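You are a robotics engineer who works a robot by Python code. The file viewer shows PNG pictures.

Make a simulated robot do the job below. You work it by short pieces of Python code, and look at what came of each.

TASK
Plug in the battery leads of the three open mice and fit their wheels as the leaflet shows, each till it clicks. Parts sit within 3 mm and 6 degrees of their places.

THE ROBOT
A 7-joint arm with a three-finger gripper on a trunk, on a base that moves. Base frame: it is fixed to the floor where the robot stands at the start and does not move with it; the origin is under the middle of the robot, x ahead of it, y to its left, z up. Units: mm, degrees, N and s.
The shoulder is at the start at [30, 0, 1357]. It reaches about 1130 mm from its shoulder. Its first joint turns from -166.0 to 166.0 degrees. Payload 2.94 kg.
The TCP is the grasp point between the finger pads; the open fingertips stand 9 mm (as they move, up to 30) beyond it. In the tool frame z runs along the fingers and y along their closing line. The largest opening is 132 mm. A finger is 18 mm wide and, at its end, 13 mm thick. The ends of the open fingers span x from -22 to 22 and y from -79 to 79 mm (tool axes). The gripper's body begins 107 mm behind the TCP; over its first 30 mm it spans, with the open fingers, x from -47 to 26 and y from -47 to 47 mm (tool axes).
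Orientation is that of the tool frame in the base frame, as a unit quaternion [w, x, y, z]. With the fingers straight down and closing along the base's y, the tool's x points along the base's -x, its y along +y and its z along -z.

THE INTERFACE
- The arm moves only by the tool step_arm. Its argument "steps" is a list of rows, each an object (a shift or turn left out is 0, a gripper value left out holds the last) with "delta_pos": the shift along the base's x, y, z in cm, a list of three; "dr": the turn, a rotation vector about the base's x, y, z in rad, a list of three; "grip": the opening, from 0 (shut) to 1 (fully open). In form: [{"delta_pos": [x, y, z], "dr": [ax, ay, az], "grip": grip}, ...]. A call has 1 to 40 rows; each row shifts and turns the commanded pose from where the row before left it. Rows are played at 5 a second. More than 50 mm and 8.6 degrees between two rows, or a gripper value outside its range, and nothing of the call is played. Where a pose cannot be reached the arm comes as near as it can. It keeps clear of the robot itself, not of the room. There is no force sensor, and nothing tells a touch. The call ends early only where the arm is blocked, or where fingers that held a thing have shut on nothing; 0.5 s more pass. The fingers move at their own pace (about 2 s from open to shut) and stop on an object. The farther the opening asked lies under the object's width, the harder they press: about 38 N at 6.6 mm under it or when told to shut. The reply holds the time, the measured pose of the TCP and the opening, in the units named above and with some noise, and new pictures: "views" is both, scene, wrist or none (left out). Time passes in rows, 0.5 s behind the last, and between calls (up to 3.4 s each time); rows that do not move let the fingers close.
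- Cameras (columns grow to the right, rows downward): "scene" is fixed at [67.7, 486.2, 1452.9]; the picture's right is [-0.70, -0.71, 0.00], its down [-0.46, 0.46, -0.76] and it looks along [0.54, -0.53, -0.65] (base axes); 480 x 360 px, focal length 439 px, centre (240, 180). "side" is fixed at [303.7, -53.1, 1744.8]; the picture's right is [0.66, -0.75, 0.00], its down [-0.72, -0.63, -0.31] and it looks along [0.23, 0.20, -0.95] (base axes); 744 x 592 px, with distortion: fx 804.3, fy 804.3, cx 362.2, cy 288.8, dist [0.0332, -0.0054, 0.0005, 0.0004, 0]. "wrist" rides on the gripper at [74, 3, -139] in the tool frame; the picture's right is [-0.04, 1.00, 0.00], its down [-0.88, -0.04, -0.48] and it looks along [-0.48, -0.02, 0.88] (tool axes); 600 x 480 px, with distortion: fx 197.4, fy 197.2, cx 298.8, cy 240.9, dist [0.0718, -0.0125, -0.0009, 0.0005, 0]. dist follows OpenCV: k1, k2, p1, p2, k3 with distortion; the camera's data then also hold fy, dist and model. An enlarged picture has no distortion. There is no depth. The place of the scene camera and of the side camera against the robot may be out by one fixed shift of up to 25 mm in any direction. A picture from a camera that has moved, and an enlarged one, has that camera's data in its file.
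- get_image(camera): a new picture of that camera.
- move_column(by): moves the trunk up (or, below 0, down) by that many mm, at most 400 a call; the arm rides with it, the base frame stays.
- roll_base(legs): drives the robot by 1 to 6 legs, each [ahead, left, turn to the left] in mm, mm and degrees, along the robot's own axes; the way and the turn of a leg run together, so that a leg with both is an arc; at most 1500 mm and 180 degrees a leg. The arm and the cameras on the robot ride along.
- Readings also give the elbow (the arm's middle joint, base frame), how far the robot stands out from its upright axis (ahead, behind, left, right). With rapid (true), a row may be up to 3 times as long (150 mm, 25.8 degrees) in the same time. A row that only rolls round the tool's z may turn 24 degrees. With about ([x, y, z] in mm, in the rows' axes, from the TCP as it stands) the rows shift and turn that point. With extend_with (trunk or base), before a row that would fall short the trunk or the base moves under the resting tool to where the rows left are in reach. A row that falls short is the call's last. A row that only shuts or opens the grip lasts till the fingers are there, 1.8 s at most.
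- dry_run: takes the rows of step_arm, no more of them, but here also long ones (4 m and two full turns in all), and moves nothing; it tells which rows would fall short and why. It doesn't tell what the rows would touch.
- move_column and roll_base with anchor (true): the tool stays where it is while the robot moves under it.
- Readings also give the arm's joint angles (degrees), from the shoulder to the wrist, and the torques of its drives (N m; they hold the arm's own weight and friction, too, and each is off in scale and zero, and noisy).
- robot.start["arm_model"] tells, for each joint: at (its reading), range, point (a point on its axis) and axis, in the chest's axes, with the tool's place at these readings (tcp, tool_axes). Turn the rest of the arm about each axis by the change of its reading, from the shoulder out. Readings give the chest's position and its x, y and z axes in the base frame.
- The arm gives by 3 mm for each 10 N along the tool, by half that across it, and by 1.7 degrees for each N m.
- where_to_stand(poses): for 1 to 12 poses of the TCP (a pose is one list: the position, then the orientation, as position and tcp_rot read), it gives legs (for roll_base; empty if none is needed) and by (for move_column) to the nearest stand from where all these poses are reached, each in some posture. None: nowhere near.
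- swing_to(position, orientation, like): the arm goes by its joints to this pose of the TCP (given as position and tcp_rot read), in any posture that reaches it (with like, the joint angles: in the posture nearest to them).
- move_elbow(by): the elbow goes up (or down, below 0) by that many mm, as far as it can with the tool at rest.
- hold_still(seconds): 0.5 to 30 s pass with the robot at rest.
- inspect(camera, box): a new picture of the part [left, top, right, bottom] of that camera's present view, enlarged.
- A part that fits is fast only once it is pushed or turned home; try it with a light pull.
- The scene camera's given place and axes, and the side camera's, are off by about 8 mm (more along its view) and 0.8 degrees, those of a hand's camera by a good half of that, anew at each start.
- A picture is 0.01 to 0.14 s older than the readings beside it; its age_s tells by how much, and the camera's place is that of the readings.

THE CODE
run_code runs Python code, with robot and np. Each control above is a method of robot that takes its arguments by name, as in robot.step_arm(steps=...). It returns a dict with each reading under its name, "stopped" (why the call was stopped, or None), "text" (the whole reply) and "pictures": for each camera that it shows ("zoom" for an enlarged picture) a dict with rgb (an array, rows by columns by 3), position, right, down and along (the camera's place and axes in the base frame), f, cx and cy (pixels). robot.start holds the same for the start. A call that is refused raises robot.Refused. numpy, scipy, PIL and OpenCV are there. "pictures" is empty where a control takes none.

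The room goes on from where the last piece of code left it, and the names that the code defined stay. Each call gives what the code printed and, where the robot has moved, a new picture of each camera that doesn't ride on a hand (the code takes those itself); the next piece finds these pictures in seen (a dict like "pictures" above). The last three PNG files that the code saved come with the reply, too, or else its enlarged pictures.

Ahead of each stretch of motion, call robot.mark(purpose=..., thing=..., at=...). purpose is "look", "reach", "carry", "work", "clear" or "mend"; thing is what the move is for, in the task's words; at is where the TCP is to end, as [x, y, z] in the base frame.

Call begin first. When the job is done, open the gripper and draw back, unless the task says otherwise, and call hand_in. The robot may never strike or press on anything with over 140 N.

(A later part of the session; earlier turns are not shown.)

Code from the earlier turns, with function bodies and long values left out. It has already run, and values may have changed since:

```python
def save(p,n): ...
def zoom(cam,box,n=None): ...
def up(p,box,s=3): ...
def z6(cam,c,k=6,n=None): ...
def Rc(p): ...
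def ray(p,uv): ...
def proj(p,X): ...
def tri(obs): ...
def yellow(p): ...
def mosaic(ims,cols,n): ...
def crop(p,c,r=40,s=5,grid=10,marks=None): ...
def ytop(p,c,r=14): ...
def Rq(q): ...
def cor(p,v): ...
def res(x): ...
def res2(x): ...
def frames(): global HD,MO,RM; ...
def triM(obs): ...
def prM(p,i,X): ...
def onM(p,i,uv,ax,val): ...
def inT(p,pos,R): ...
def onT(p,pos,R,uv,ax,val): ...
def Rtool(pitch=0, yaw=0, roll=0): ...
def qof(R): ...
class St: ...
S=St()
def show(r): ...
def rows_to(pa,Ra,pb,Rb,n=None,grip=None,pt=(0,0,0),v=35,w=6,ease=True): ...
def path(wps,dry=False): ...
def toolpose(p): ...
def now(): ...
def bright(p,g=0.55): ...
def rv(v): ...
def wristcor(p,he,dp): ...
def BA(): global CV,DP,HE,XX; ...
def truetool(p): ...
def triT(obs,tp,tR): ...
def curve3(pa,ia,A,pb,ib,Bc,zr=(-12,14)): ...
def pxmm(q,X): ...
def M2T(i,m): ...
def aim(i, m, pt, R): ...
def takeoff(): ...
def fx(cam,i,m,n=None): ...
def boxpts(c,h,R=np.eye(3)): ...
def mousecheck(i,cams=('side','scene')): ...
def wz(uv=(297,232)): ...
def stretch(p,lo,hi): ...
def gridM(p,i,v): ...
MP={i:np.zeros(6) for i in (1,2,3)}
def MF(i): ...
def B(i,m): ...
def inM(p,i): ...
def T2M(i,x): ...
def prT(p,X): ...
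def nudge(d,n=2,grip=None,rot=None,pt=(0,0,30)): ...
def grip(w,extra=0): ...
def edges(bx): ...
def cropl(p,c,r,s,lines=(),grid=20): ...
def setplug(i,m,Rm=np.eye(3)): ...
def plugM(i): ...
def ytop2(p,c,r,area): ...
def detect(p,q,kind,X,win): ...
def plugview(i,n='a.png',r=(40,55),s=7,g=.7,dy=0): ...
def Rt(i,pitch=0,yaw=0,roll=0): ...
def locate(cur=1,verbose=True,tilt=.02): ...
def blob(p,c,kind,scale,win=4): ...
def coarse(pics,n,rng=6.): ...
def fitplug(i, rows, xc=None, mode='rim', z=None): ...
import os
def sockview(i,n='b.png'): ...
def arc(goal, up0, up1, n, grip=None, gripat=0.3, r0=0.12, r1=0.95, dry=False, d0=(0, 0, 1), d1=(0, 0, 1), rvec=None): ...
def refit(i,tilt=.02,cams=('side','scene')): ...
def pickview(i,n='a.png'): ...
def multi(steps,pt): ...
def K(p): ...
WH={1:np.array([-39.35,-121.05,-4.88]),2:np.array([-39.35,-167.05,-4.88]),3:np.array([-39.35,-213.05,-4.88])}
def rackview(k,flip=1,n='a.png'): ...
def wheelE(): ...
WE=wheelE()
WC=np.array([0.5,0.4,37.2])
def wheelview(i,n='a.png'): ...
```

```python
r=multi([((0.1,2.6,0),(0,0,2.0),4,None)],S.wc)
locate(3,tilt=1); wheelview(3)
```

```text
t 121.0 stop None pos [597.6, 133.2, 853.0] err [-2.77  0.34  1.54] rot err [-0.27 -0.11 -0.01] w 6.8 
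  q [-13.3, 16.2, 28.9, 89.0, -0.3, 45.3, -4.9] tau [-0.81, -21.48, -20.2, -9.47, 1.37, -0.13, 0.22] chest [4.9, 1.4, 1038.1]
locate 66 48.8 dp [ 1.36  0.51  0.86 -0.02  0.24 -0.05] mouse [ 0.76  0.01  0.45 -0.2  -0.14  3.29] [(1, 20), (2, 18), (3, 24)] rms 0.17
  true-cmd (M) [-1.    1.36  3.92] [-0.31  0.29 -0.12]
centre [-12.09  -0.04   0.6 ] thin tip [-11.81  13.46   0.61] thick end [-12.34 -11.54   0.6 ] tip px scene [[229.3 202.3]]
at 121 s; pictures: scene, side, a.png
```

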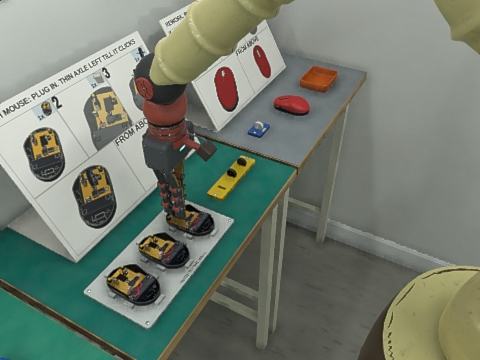

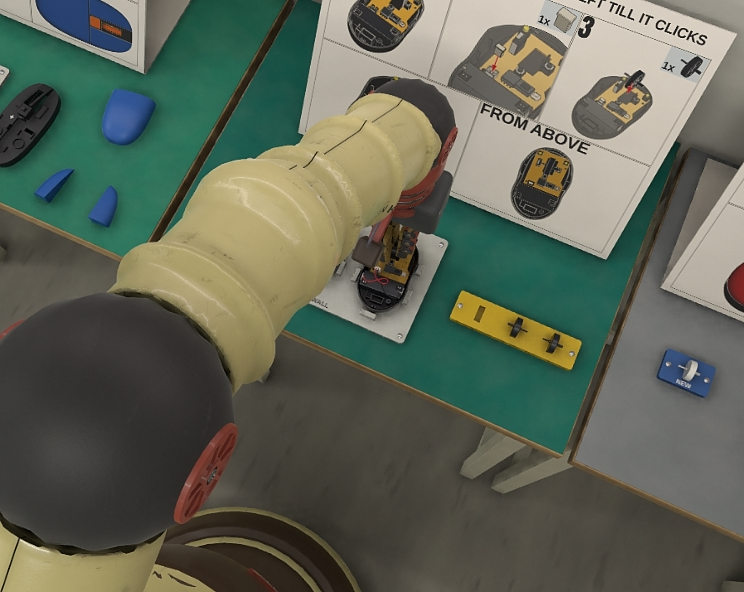

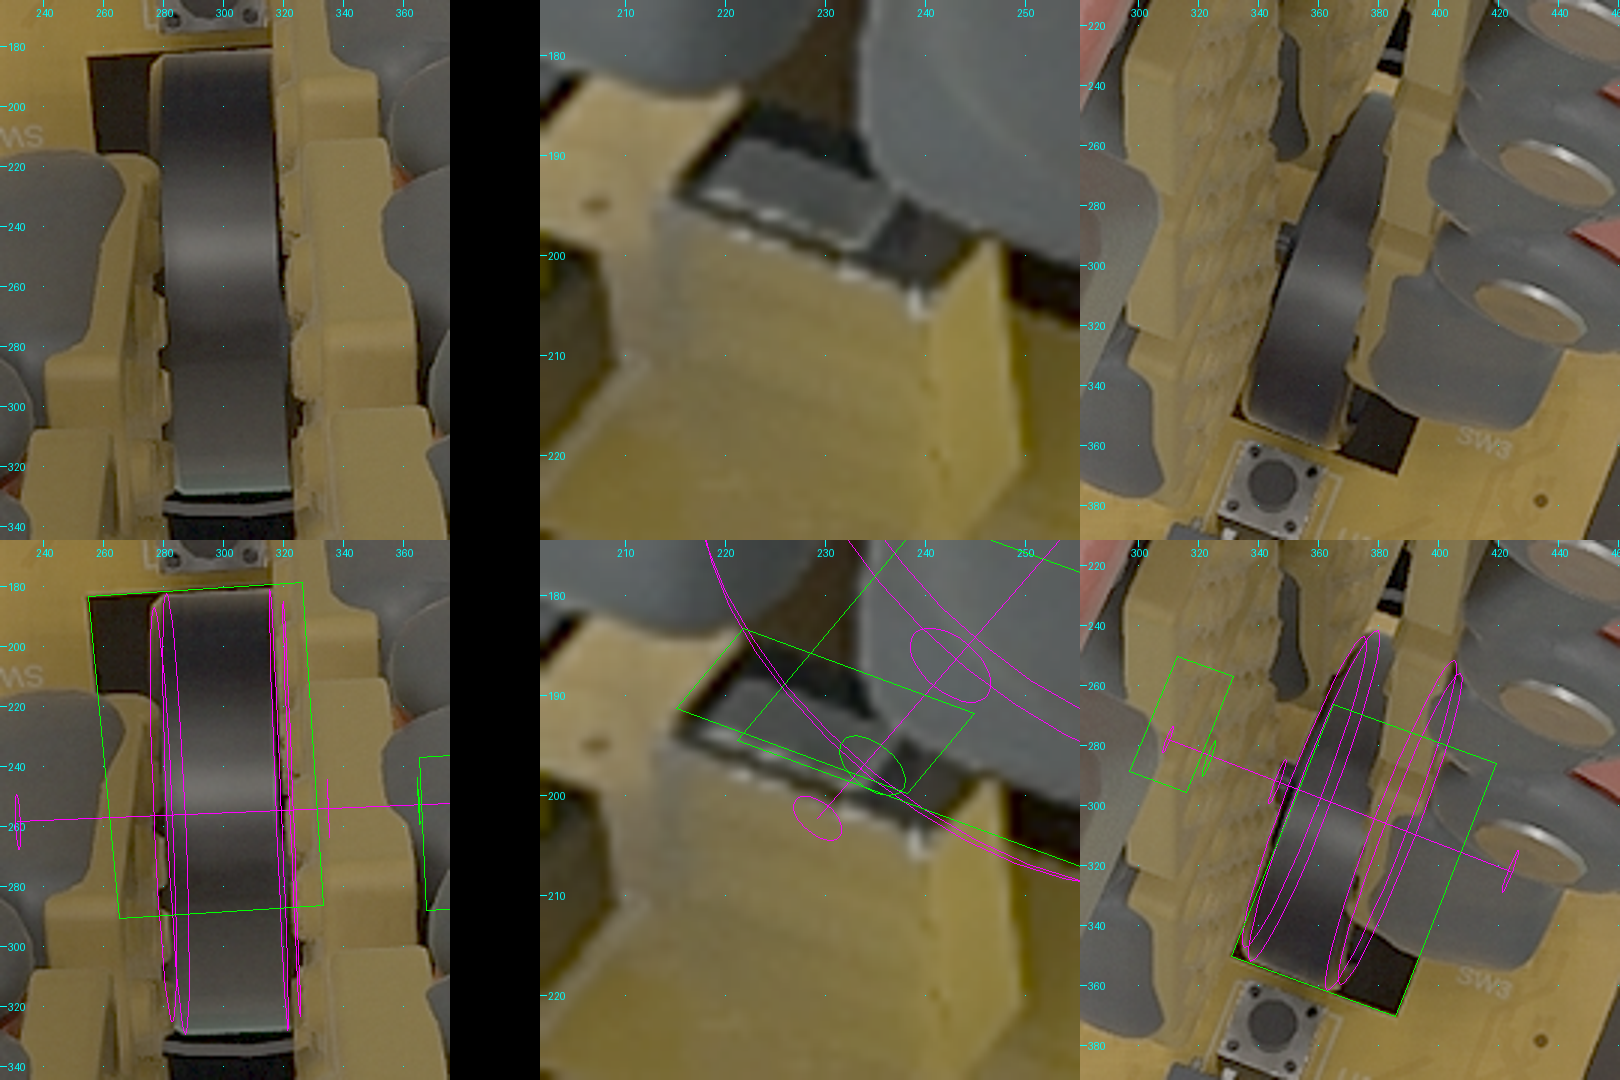

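```python
r=multi([((0,1.5,-0.3),(0,0,0),3,None)],S.wc)
locate(3,tilt=1); wheelview(3,'b.png')
r=multi([((0,-3.2,0),(0,0,0),3,None),((-0.2,-3.3,0),(0,0,-2.2),4,None)],S.wc)
MP[3]=np.array([.5,-.7,0,0,0,0.]); refit(3,tilt=.5)
locate(3,tilt=1); wheelview(3); os.remove('b.png')
```

```text
t 121.7 stop None pos [597.4, 133.6, 853.4] err [-2.55 -0.7   2.24] rot err [-0.71 -0.3  -0.01] w 6.8 
  q [-13.6, 16.0, 28.9, 89.1, -0.8, 45.1, -4.3] tau [-3.37, -21.47, -18.92, -8.79, 2.23, 0.11, 0.21] chest [5.2, 0.9, 1038.1]
locate 67 49.3 dp [ 1.66  1.41  0.8  -0.    0.24 -0.07] mouse [ 0.78  0.02  0.83 -0.97 -0.    3.47] [(1, 19), (2, 18), (3, 23)] rms 0.15
  true-cmd (M) [-1.01  0.16  4.55] [-0.58  0.15 -0.09]
centre [-12.11  -0.01   0.63] thin tip [-11.79  13.49   0.75] thick end [-12.38 -11.5    0.53] tip px scene [[228.7 202.2]]
t 123.4 stop None pos [598.8, 130.7, 853.6] err [-2.75  2.66  2.44] rot err [-0.21  0.25  0.1 ] w 6.8 
  q [-12.9, 16.4, 28.8, 88.8, 0.1, 45.5, -3.6] tau [2.58, -21.57, -19.42, -9.07, 0.02, -0.26, 0.11] chest [4.9, 1.7, 1038.9]
mouse 3 [ 0.66 -0.75  0.04 -0.01  0.01  0.32] 16 0.14
locate 68 52.3 dp [ 1.56  0.2  -0.24 -0.04  0.23 -0.03] mouse [ 0.68 -0.77 -0.    0.05 -0.02  0.3 ] [(1, 21), (2, 18), (3, 23)] rms 0.16
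  true-cmd (M) [-0.78  3.96  3.64] [-0.05  0.42  0.09]
centre [-12.07  -0.04   0.53] thin tip [-12.02  13.46   0.54] thick end [-12.11 -11.54   0.53] tip px scene [[226.4 204.5]]
at 123 s; pictures: scene, side, a.png
```

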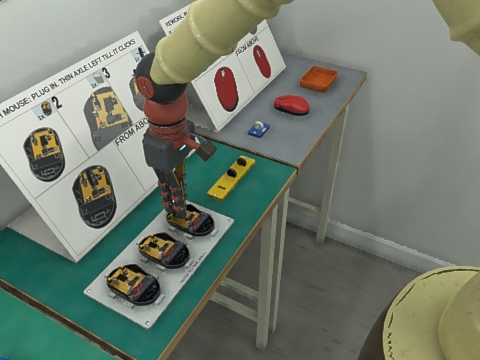

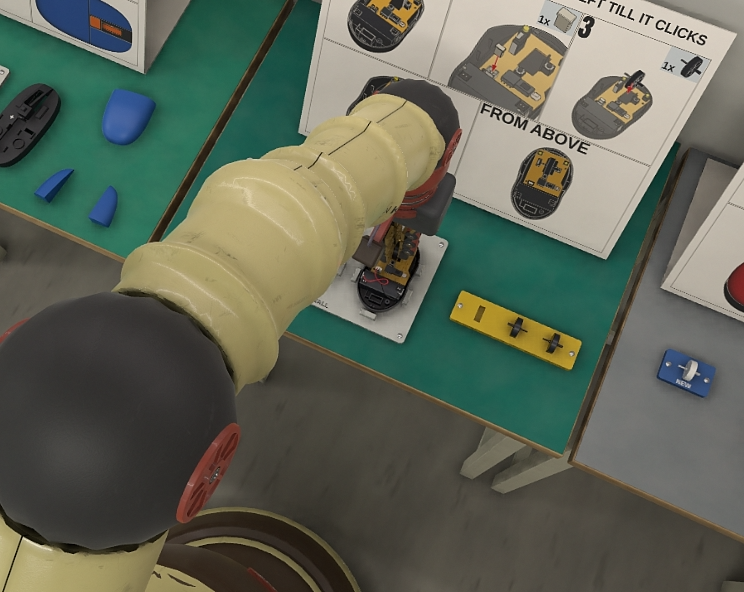

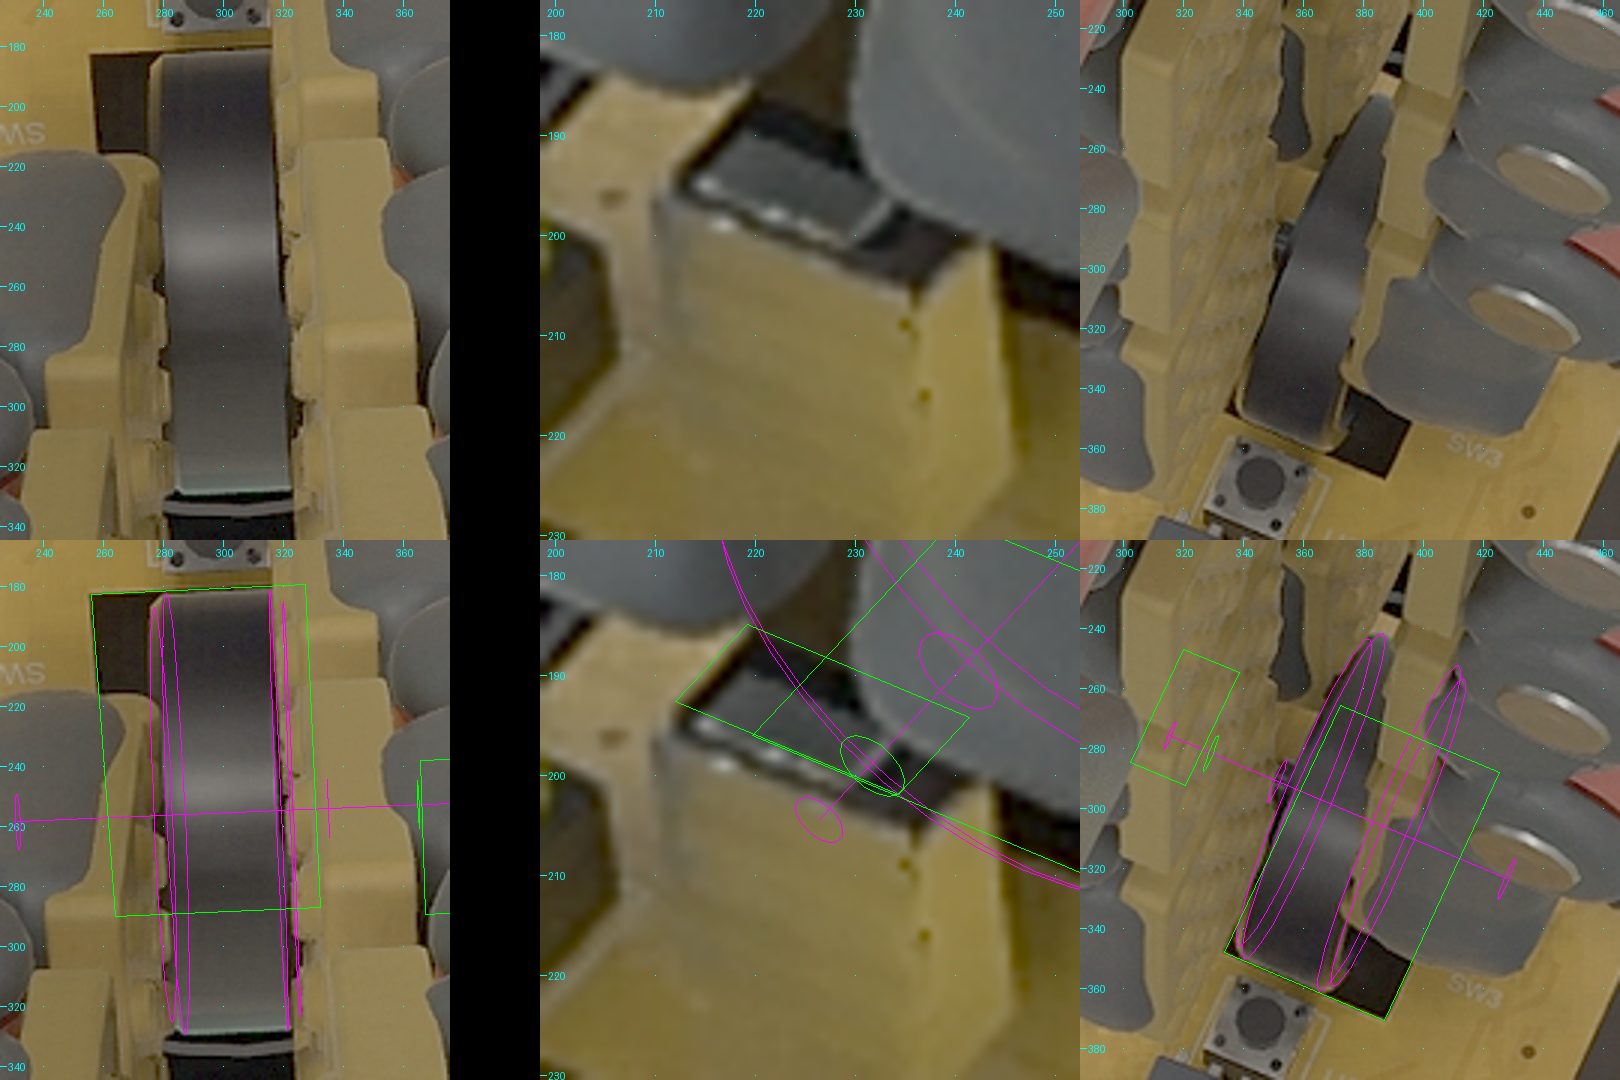

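```python
a=fx('side',0,(-39,-190,-5),'a.png'); b=fx('scene',0,(-39,-190,-5),'b.png')
save(robot.get_image(camera='scene')['pictures']['scene'],'c.png')
```

```text
at 123 s; pictures: a.png, b.png, c.png
```

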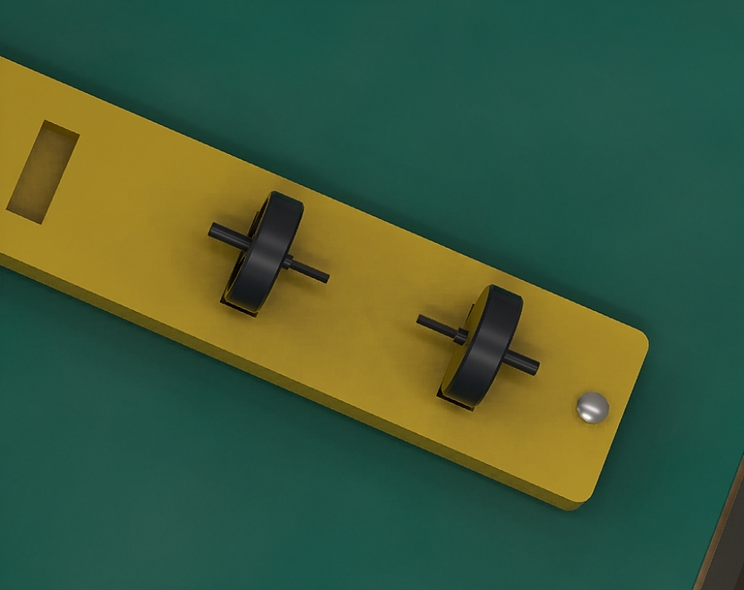

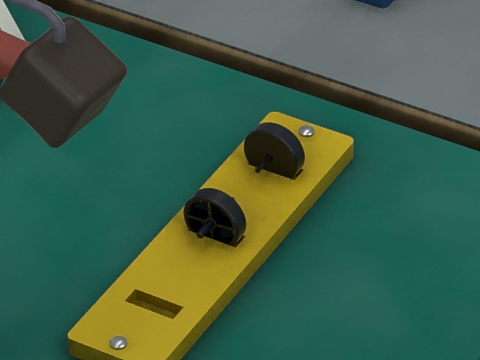

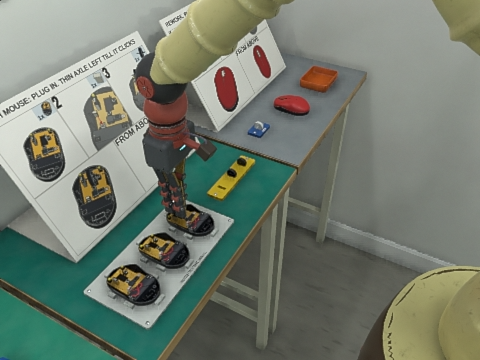

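```python
robot.mark(purpose='clear',thing='wheel of the right mouse',at=(S.pos+RM@[0,.5,0]).tolist())
path([dict(p=S.pos+RM@[0,.5,0],n=1,grip=17),dict(n=3,grip=17)])
S.off=RM@[-0.8,3.0,2.8]; S.oR=rv([0,0,-.15])
g=aim(0,WH[3]+[0,0,2.5],WC,Rt(0,0))
print(S.last.get('opening') if isinstance(S.last,dict) else None)
arc(g,42,40,18,grip=17,dry=True)
```

```text
t 124.7 stop None pos [597.1, 131.3, 852.7] err [-4.31  2.78  1.54] rot err [-0.21  0.25  0.1 ] w 17.0 
  q [-12.9, 16.3, 28.9, 88.9, 0.0, 45.4, -3.5] tau [1.19, -21.74, -20.18, -10.24, 0.45, -0.47, 0.18] chest [4.9, 1.4, 1038.9]
None
[[-0.0, -0.1, 4.6, 0.0], [-0.1, -0.7, 9.8, 0.0], [-0.4, -3.1, 15.3, 0.0], [-1.1, -8.5, 20.6, 0.0], [-2.3, -18.4, 25.3, 0.1], [-4.2, -33.6, 29.1, 0.2], [-6.8, -54.1, 31.9, 0.2], [-9.9, -78.8, 33.4, 0.3], [-13.3, -106.0, 33.6, 0.4], [-16.7, -133.2, 32.5, 0.5], [-19.8, -158.0, 30.2, 0.6], [-22.4, -178.5, 26.9, 0.7], [-24.3, -193.7, 22.7, 0.8], [-25.6, -203.6, 17.9, 0.9], [-26.3, -209.0, 12.6, 0.9], [-26.5, -211.4, 7.3, 1.0], [-26.6, -212.0, 2.3, 1.0], [-26.6, -212.1, -2.0, 1.0]] every row is in reach
at 125 s; pictures: scene, side
```

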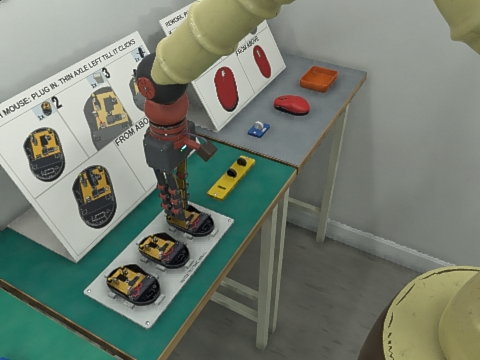

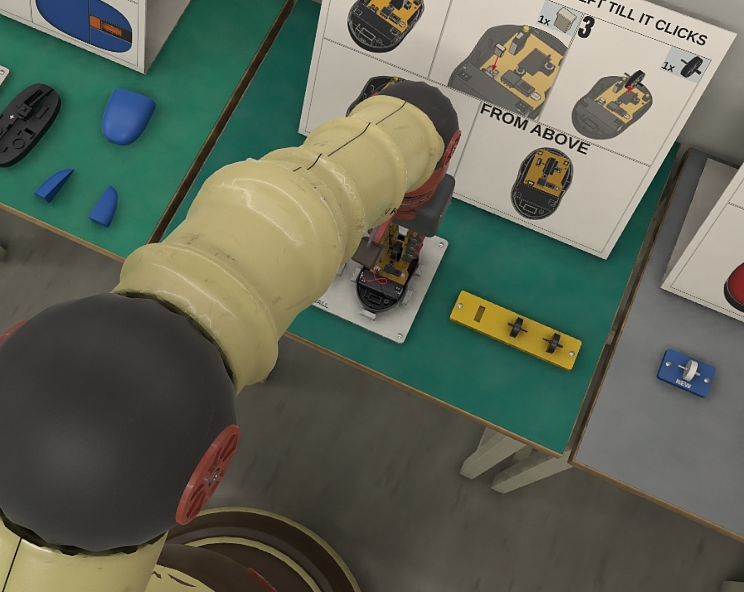

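```python
robot.mark(purpose='reach',thing='wheel for the middle mouse',at=g['p'].tolist())
arc(g,44,42,18,grip=17)
locate(3); print('WC in rack frame - WH', (T2M(0,WC)-WH[3]).round(2))
rackview(3,1)
fx('side',3,(-25,0,0),'b.png'); fx('scene',3,(-25,0,0),'c.png')
```

```text
t 129.2 stop None pos [631.8, -81.1, 852.2] err [-3.52  1.32  3.07] rot err [ 0.02 -0.11 -0.05] w 17.0 
  q [7.8, 19.7, 27.8, 84.8, 0.2, 47.2, -24.3] tau [1.5, -23.53, -21.25, -10.6, 0.36, -0.36, 0.1] chest [5.9, 0.6, 1038.3]
locate 69 17.8 dp [ 0.97  1.07 -0.35  0.02  0.01 -0.08] mouse [0.34 0.57 0.   0.   0.   0.67] [(1, 0), (2, 0), (3, 38)] rms 0.23
  true-cmd (M) [-1.16  2.72  3.5 ] [ 0.07 -0.17 -0.07]
WC in rack frame - WH [-0.34 -0.27  3.2 ]
at 129 s; pictures: scene, side, a.png, b.png, c.png
```

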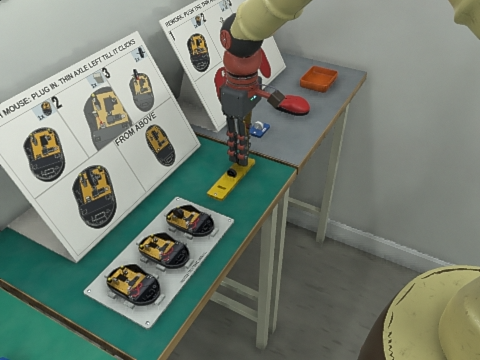

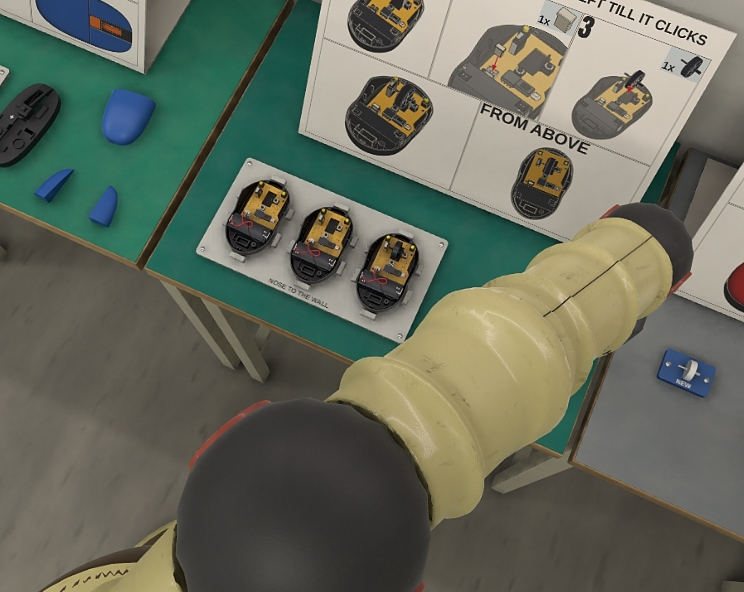

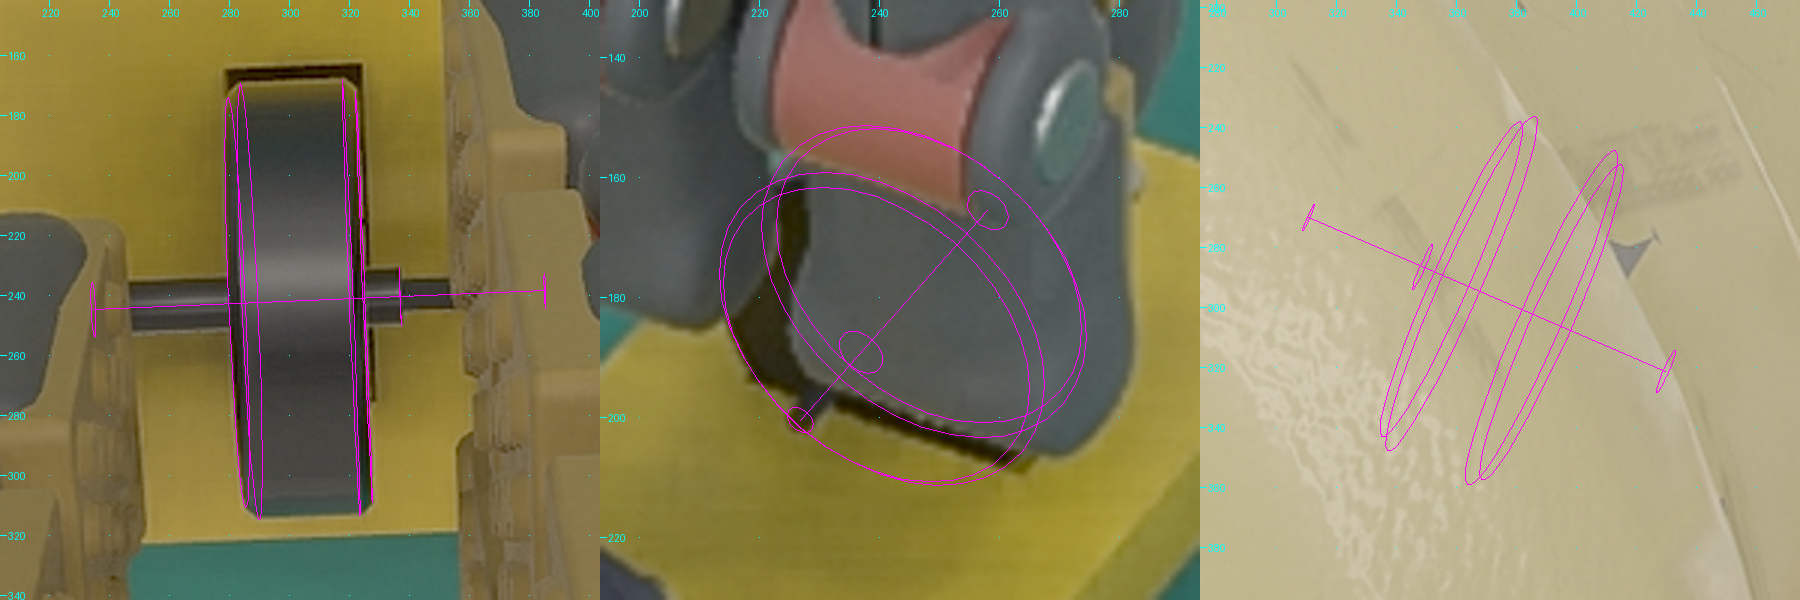

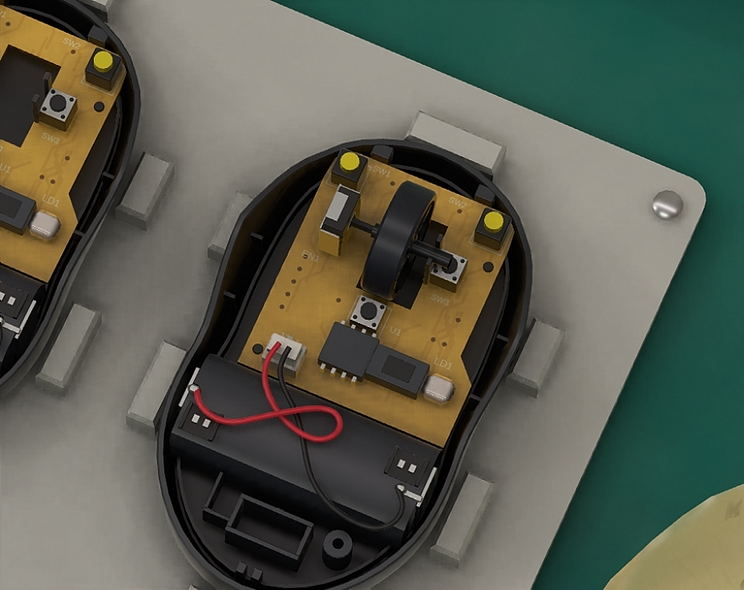

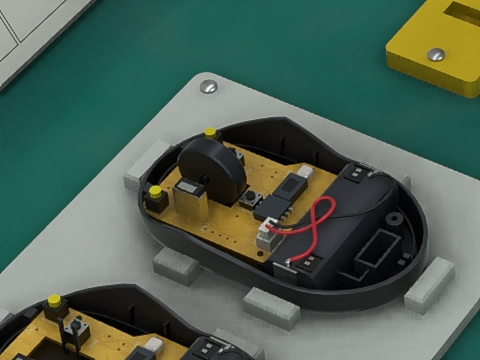

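```python
takeoff(); g=aim(0,WH[3],WC,Rt(0,0))
robot.mark(purpose='reach',thing='wheel for the middle mouse',at=g['p'].tolist())
path([g|dict(n=3),dict(n=4,grip=1.5)])
locate(3); print('wheel in tool',M2T(0,WH[3]).round(2))
rackview(3,1)
def homeview(i,n='b.png',c=(-12,0,0.5)):
    X=WE+np.array(c); sc=fx('scene',i,(-12,0,0)); sd=fx('side',i,(-12,0,0))
    mosaic([cropl(bright(q,.6),prM(q,i,c)[0],r,s,[(prM(q,i,X),(255,0,255))] if ov else [],0) for ov in (0,1) for q,r,s in ((sc,55,5),(sd,92,3))],2,n)
homeview(3)
```

```text
t 131.7 stop None pos [633.2, -79.1, 847.5] err [-2.49  2.88  1.57] rot err [-0.17  0.16  0.03] w 6.8 
  q [7.5, 20.2, 27.8, 84.5, -0.4, 47.4, -23.5] tau [1.36, -24.03, -21.4, -10.66, 0.33, -0.36, 0.13] chest [5.9, 0.6, 1038.3]
locate 70 17.8 dp [ 1.34  1.16 -0.04 -0.04  0.13  0.03] mouse [ 0.33  0.59  0.   -0.   -0.    0.63] [(1, 0), (2, 0), (3, 39)] rms 0.17
  true-cmd (M) [-1.37  3.48  2.79] [-0.09  0.44 -0.05]
wheel in tool [ 0.24 -0.35 36.49]
at 132 s; pictures: scene, side, a.png, b.png
```

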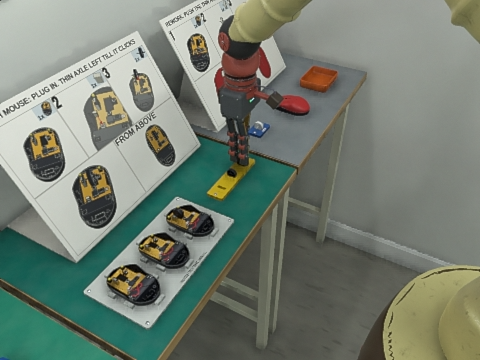

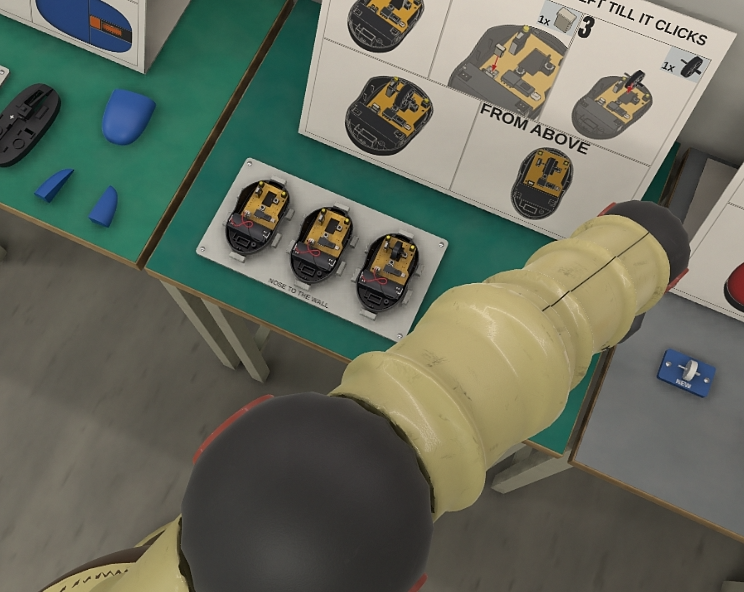

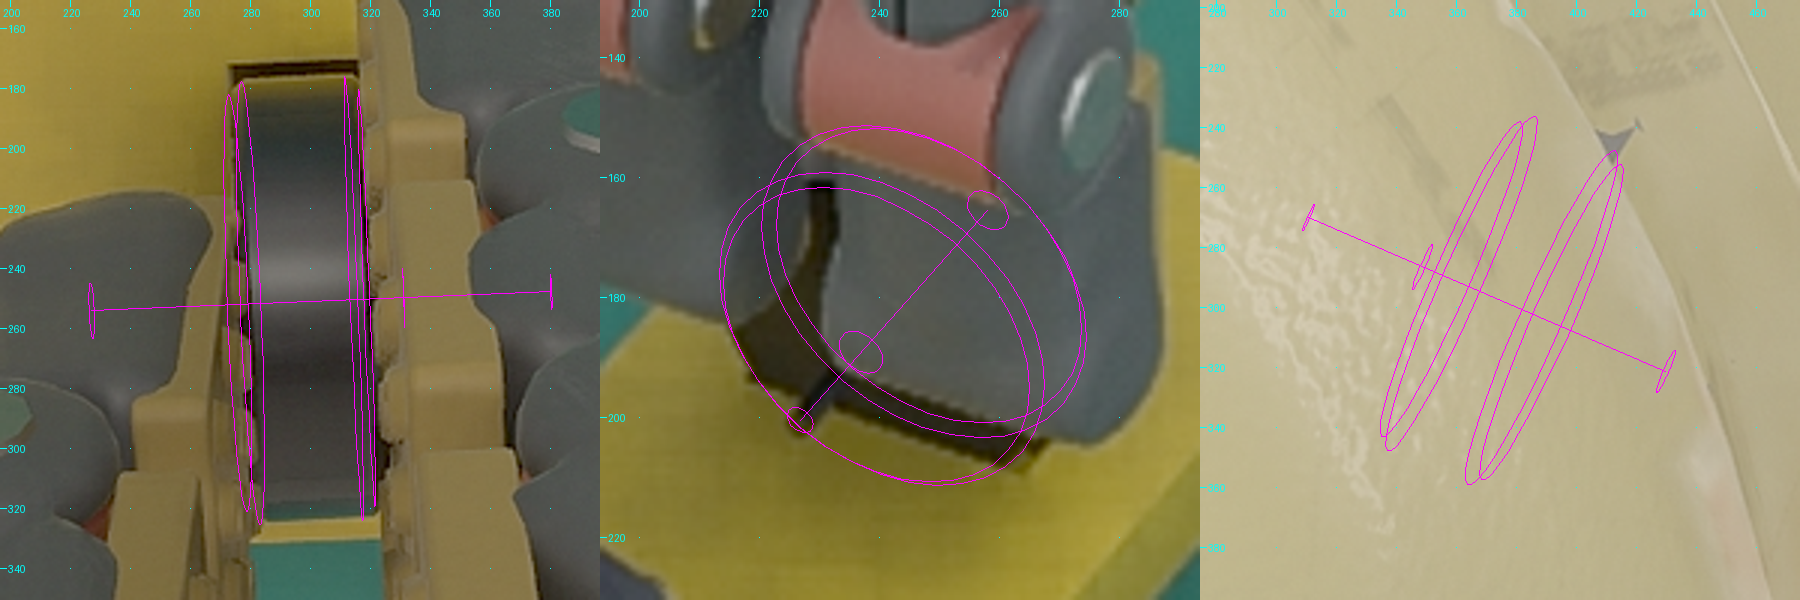

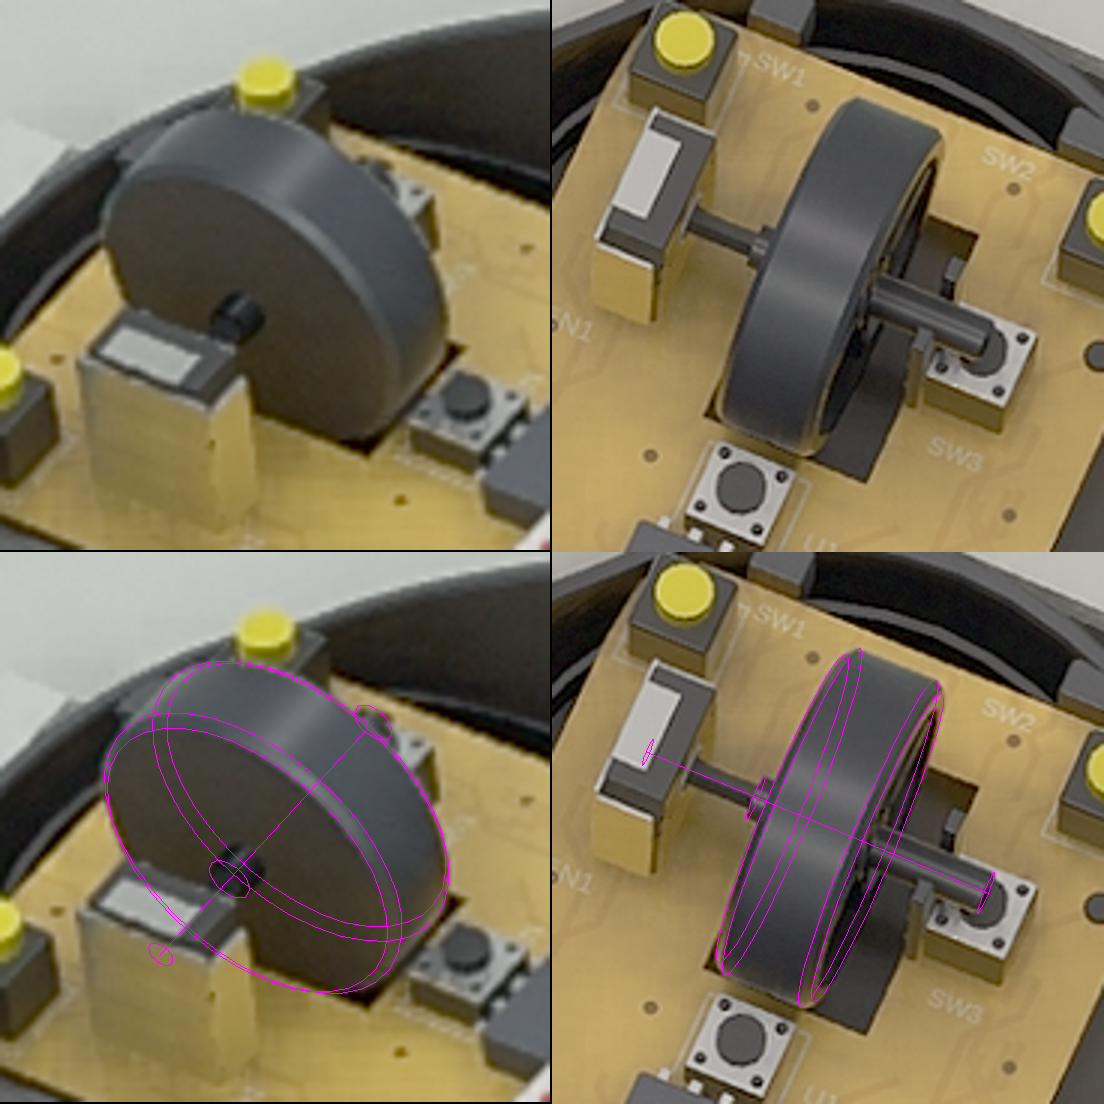

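```python
S.wc=np.array([0.3,0.25,36.7]); S.wR=np.eye(3)
refit(2); refit(1)
S.off=RM@[-1.4,2.4,3.0]; S.oR=RM@rv([0,.3,-.05])@RM.T
g=aim(2,(-12,-2.2,15.5),S.wc,Rt(2,0))
arc(g,58,26,20,dry=True)
```

```text
mouse 2 [-0.52  0.53  0.01 -0.    0.   -0.08] 23 0.12
mouse 1 [-0.14  0.46  0.   -0.    0.   -1.81] 22 0.09
[[0.0, 0.1, 5.6, 0.0], [0.1, 0.7, 12.0, 0.0], [0.3, 3.0, 18.8, 0.0], [0.7, 8.3, 25.4, 0.0], [1.6, 18.1, 31.5, 0.1], [3.0, 33.6, 36.7, 0.1], [5.0, 55.4, 40.8, 0.2], [7.4, 83.0, 43.7, 0.3], [10.3, 115.2, 45.2, 0.3], [13.4, 149.9, 45.6, 0.4], [16.6, 184.6, 45.0, 0.5], [19.4, 216.8, 43.4, 0.6], [21.9, 244.4, 41.2, 0.7], [23.9, 266.2, 38.4, 0.8], [25.3, 281.7, 35.4, 0.9], [26.2, 291.5, 32.2, 0.9], [26.6, 296.8, 29.0, 1.0], [26.8, 299.1, 25.8, 1.0], [26.9, 299.7, 22.9, 1.0], [26.9, 299.8, 20.4, 1.0]] every row is in reach
at 132 s; pictures: scene, side, 946_zoom.png, 947_zoom.png, 948_zoom.png
```

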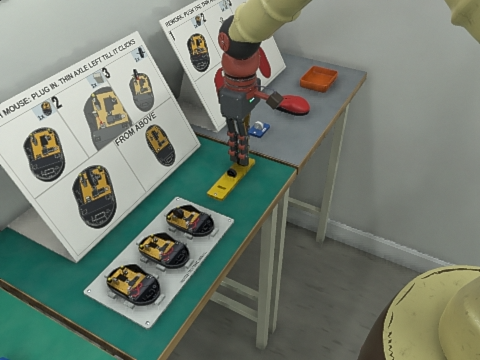

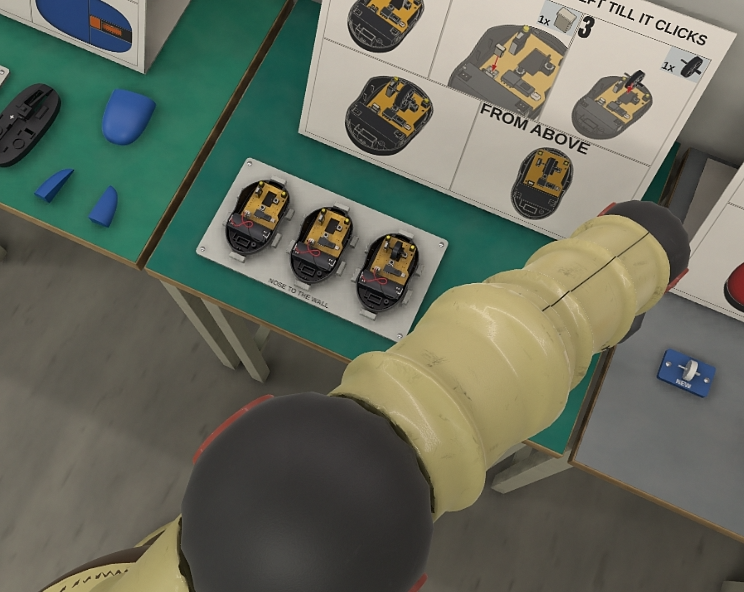

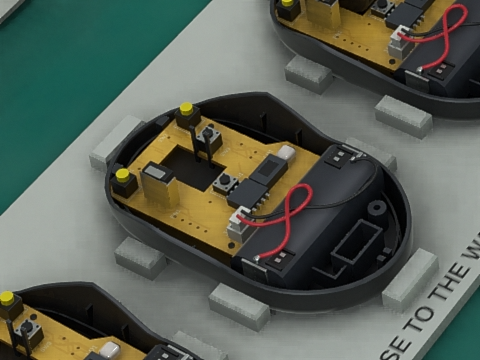

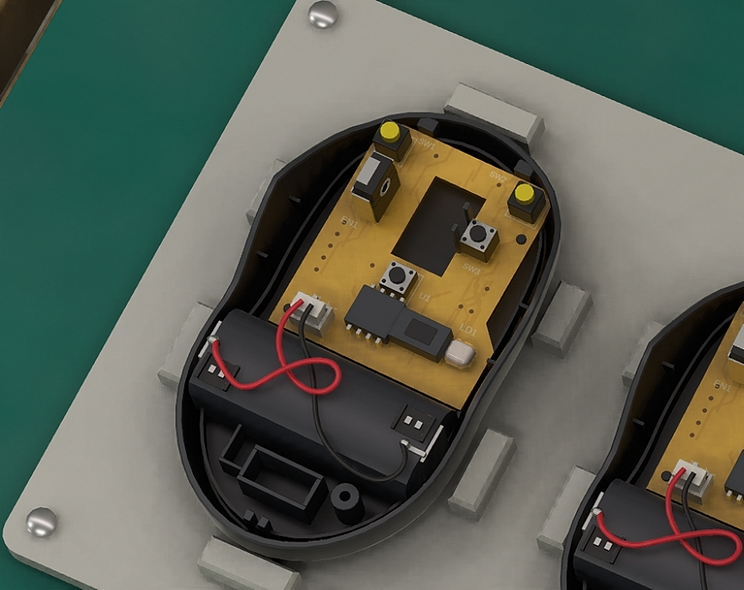

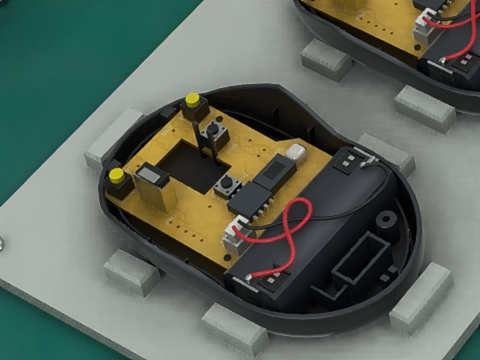

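```python
robot.mark(purpose='carry',thing='wheel for the middle mouse',at=aim(2,(-12,-3.4,.5),S.wc,Rt(2,0))['p'].tolist())
arc(g,58,26,20)
locate(2); wheelview(2)
```

```text
t 136.2 stop None pos [574.5, 216.3, 868.9] err [-2.98  3.02  2.58] rot err [-0.03 -0.05  0.14] w 6.8 
  q [-21.6, 15.5, 28.4, 88.3, -0.1, 47.1, 5.3] tau [1.32, -22.92, -20.56, -10.27, 0.36, -0.42, 0.14] chest [4.3, 2.4, 1038.1]
locate 71 60.3 dp [ 1.66  0.84  0.18  0.03  0.03 -0.05] mouse [-0.53  0.52  0.01 -0.    0.   -0.09] [(1, 18), (2, 37), (3, 16)] rms 0.1
  true-cmd (M) [-0.74  3.27  3.41] [-0.01  0.08  0.01]
centre [-11.34  -1.31  15.92] thin tip [-11.36  12.19  15.92] thick end [-11.33 -12.81  15.92] tip px scene [[223.4 168.1]]
at 136 s; pictures: scene, side, a.png
```

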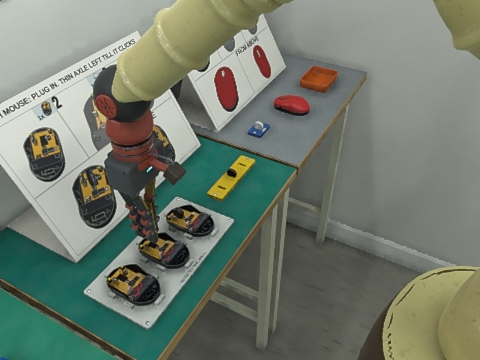

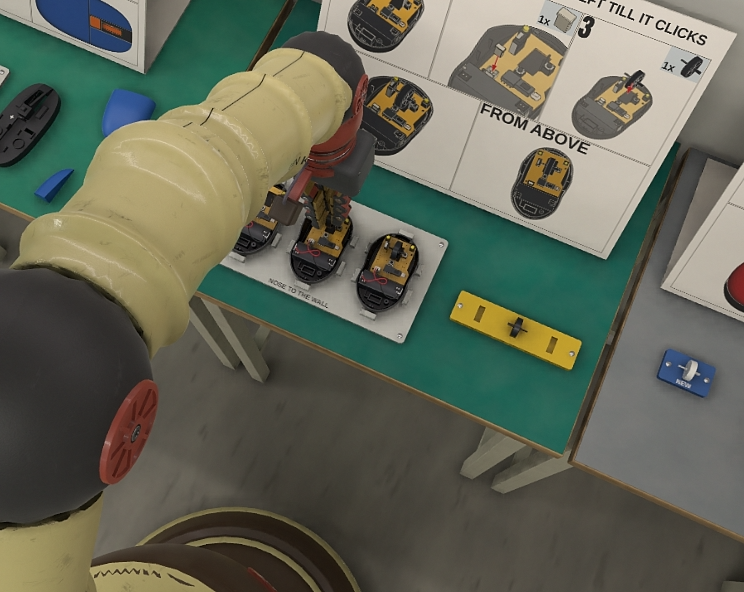

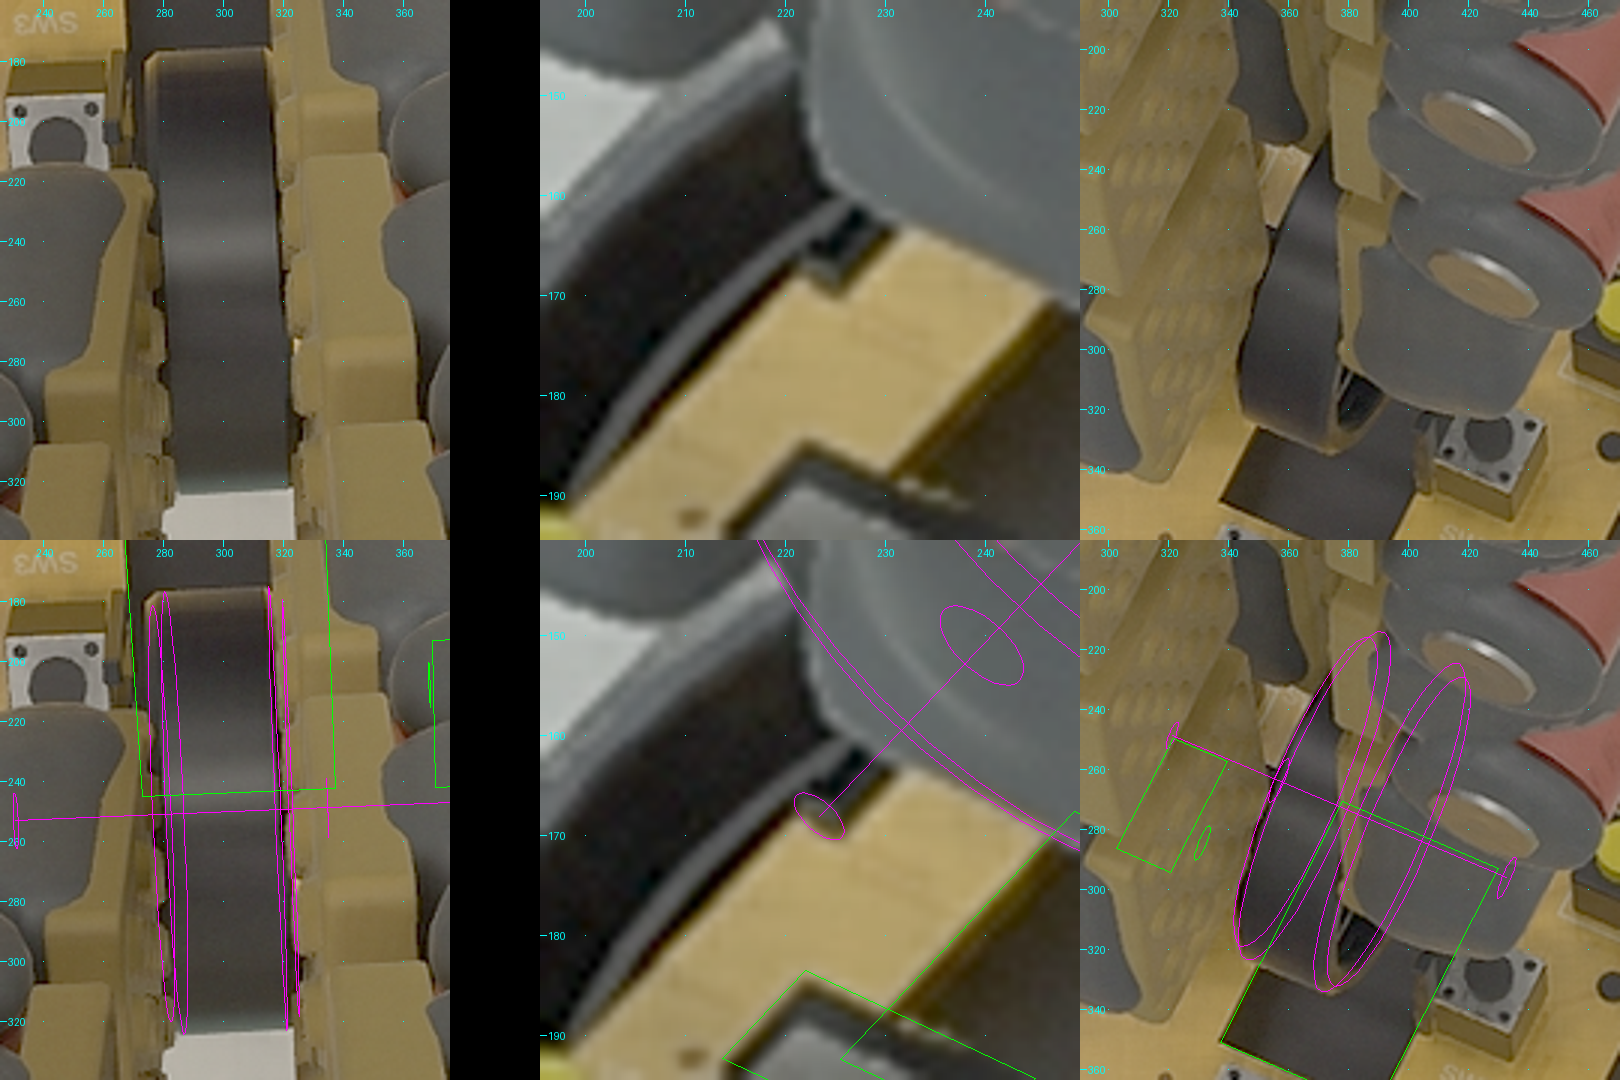

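```python
S.wc=np.array([0.3,0.18,36.7])
takeoff(); path([aim(2,(-12,-3.4,7.3),S.wc,Rt(2,0))|dict(n=6)])
locate(2); wheelview(2)
```

```text
t 137.5 stop None pos [574.4, 214.0, 858.4] err [-3.14  2.81  0.7 ] rot err [ 0.02 -0.26  0.2 ] w 6.8 
  q [-21.4, 16.0, 28.9, 88.3, -0.1, 46.2, 5.2] tau [0.81, -22.91, -20.89, -10.48, 0.26, -0.44, 0.14] chest [4.3, 2.4, 1038.1]
locate 72 58.3 dp [ 1.48  0.17  1.21 -0.03  0.04 -0.06] mouse [-0.53  0.48  0.01 -0.   -0.   -0.15] [(1, 18), (2, 33), (3, 16)] rms 0.09
  true-cmd (M) [-0.56  3.71  2.73] [-0.02 -0.08  0.07]
centre [-11.8   -2.9    6.61] thin tip [-11.83  10.6    6.6 ] thick end [-11.78 -14.4    6.61] tip px scene [[232.2 185.3]]
at 138 s; pictures: scene, side, a.png
```

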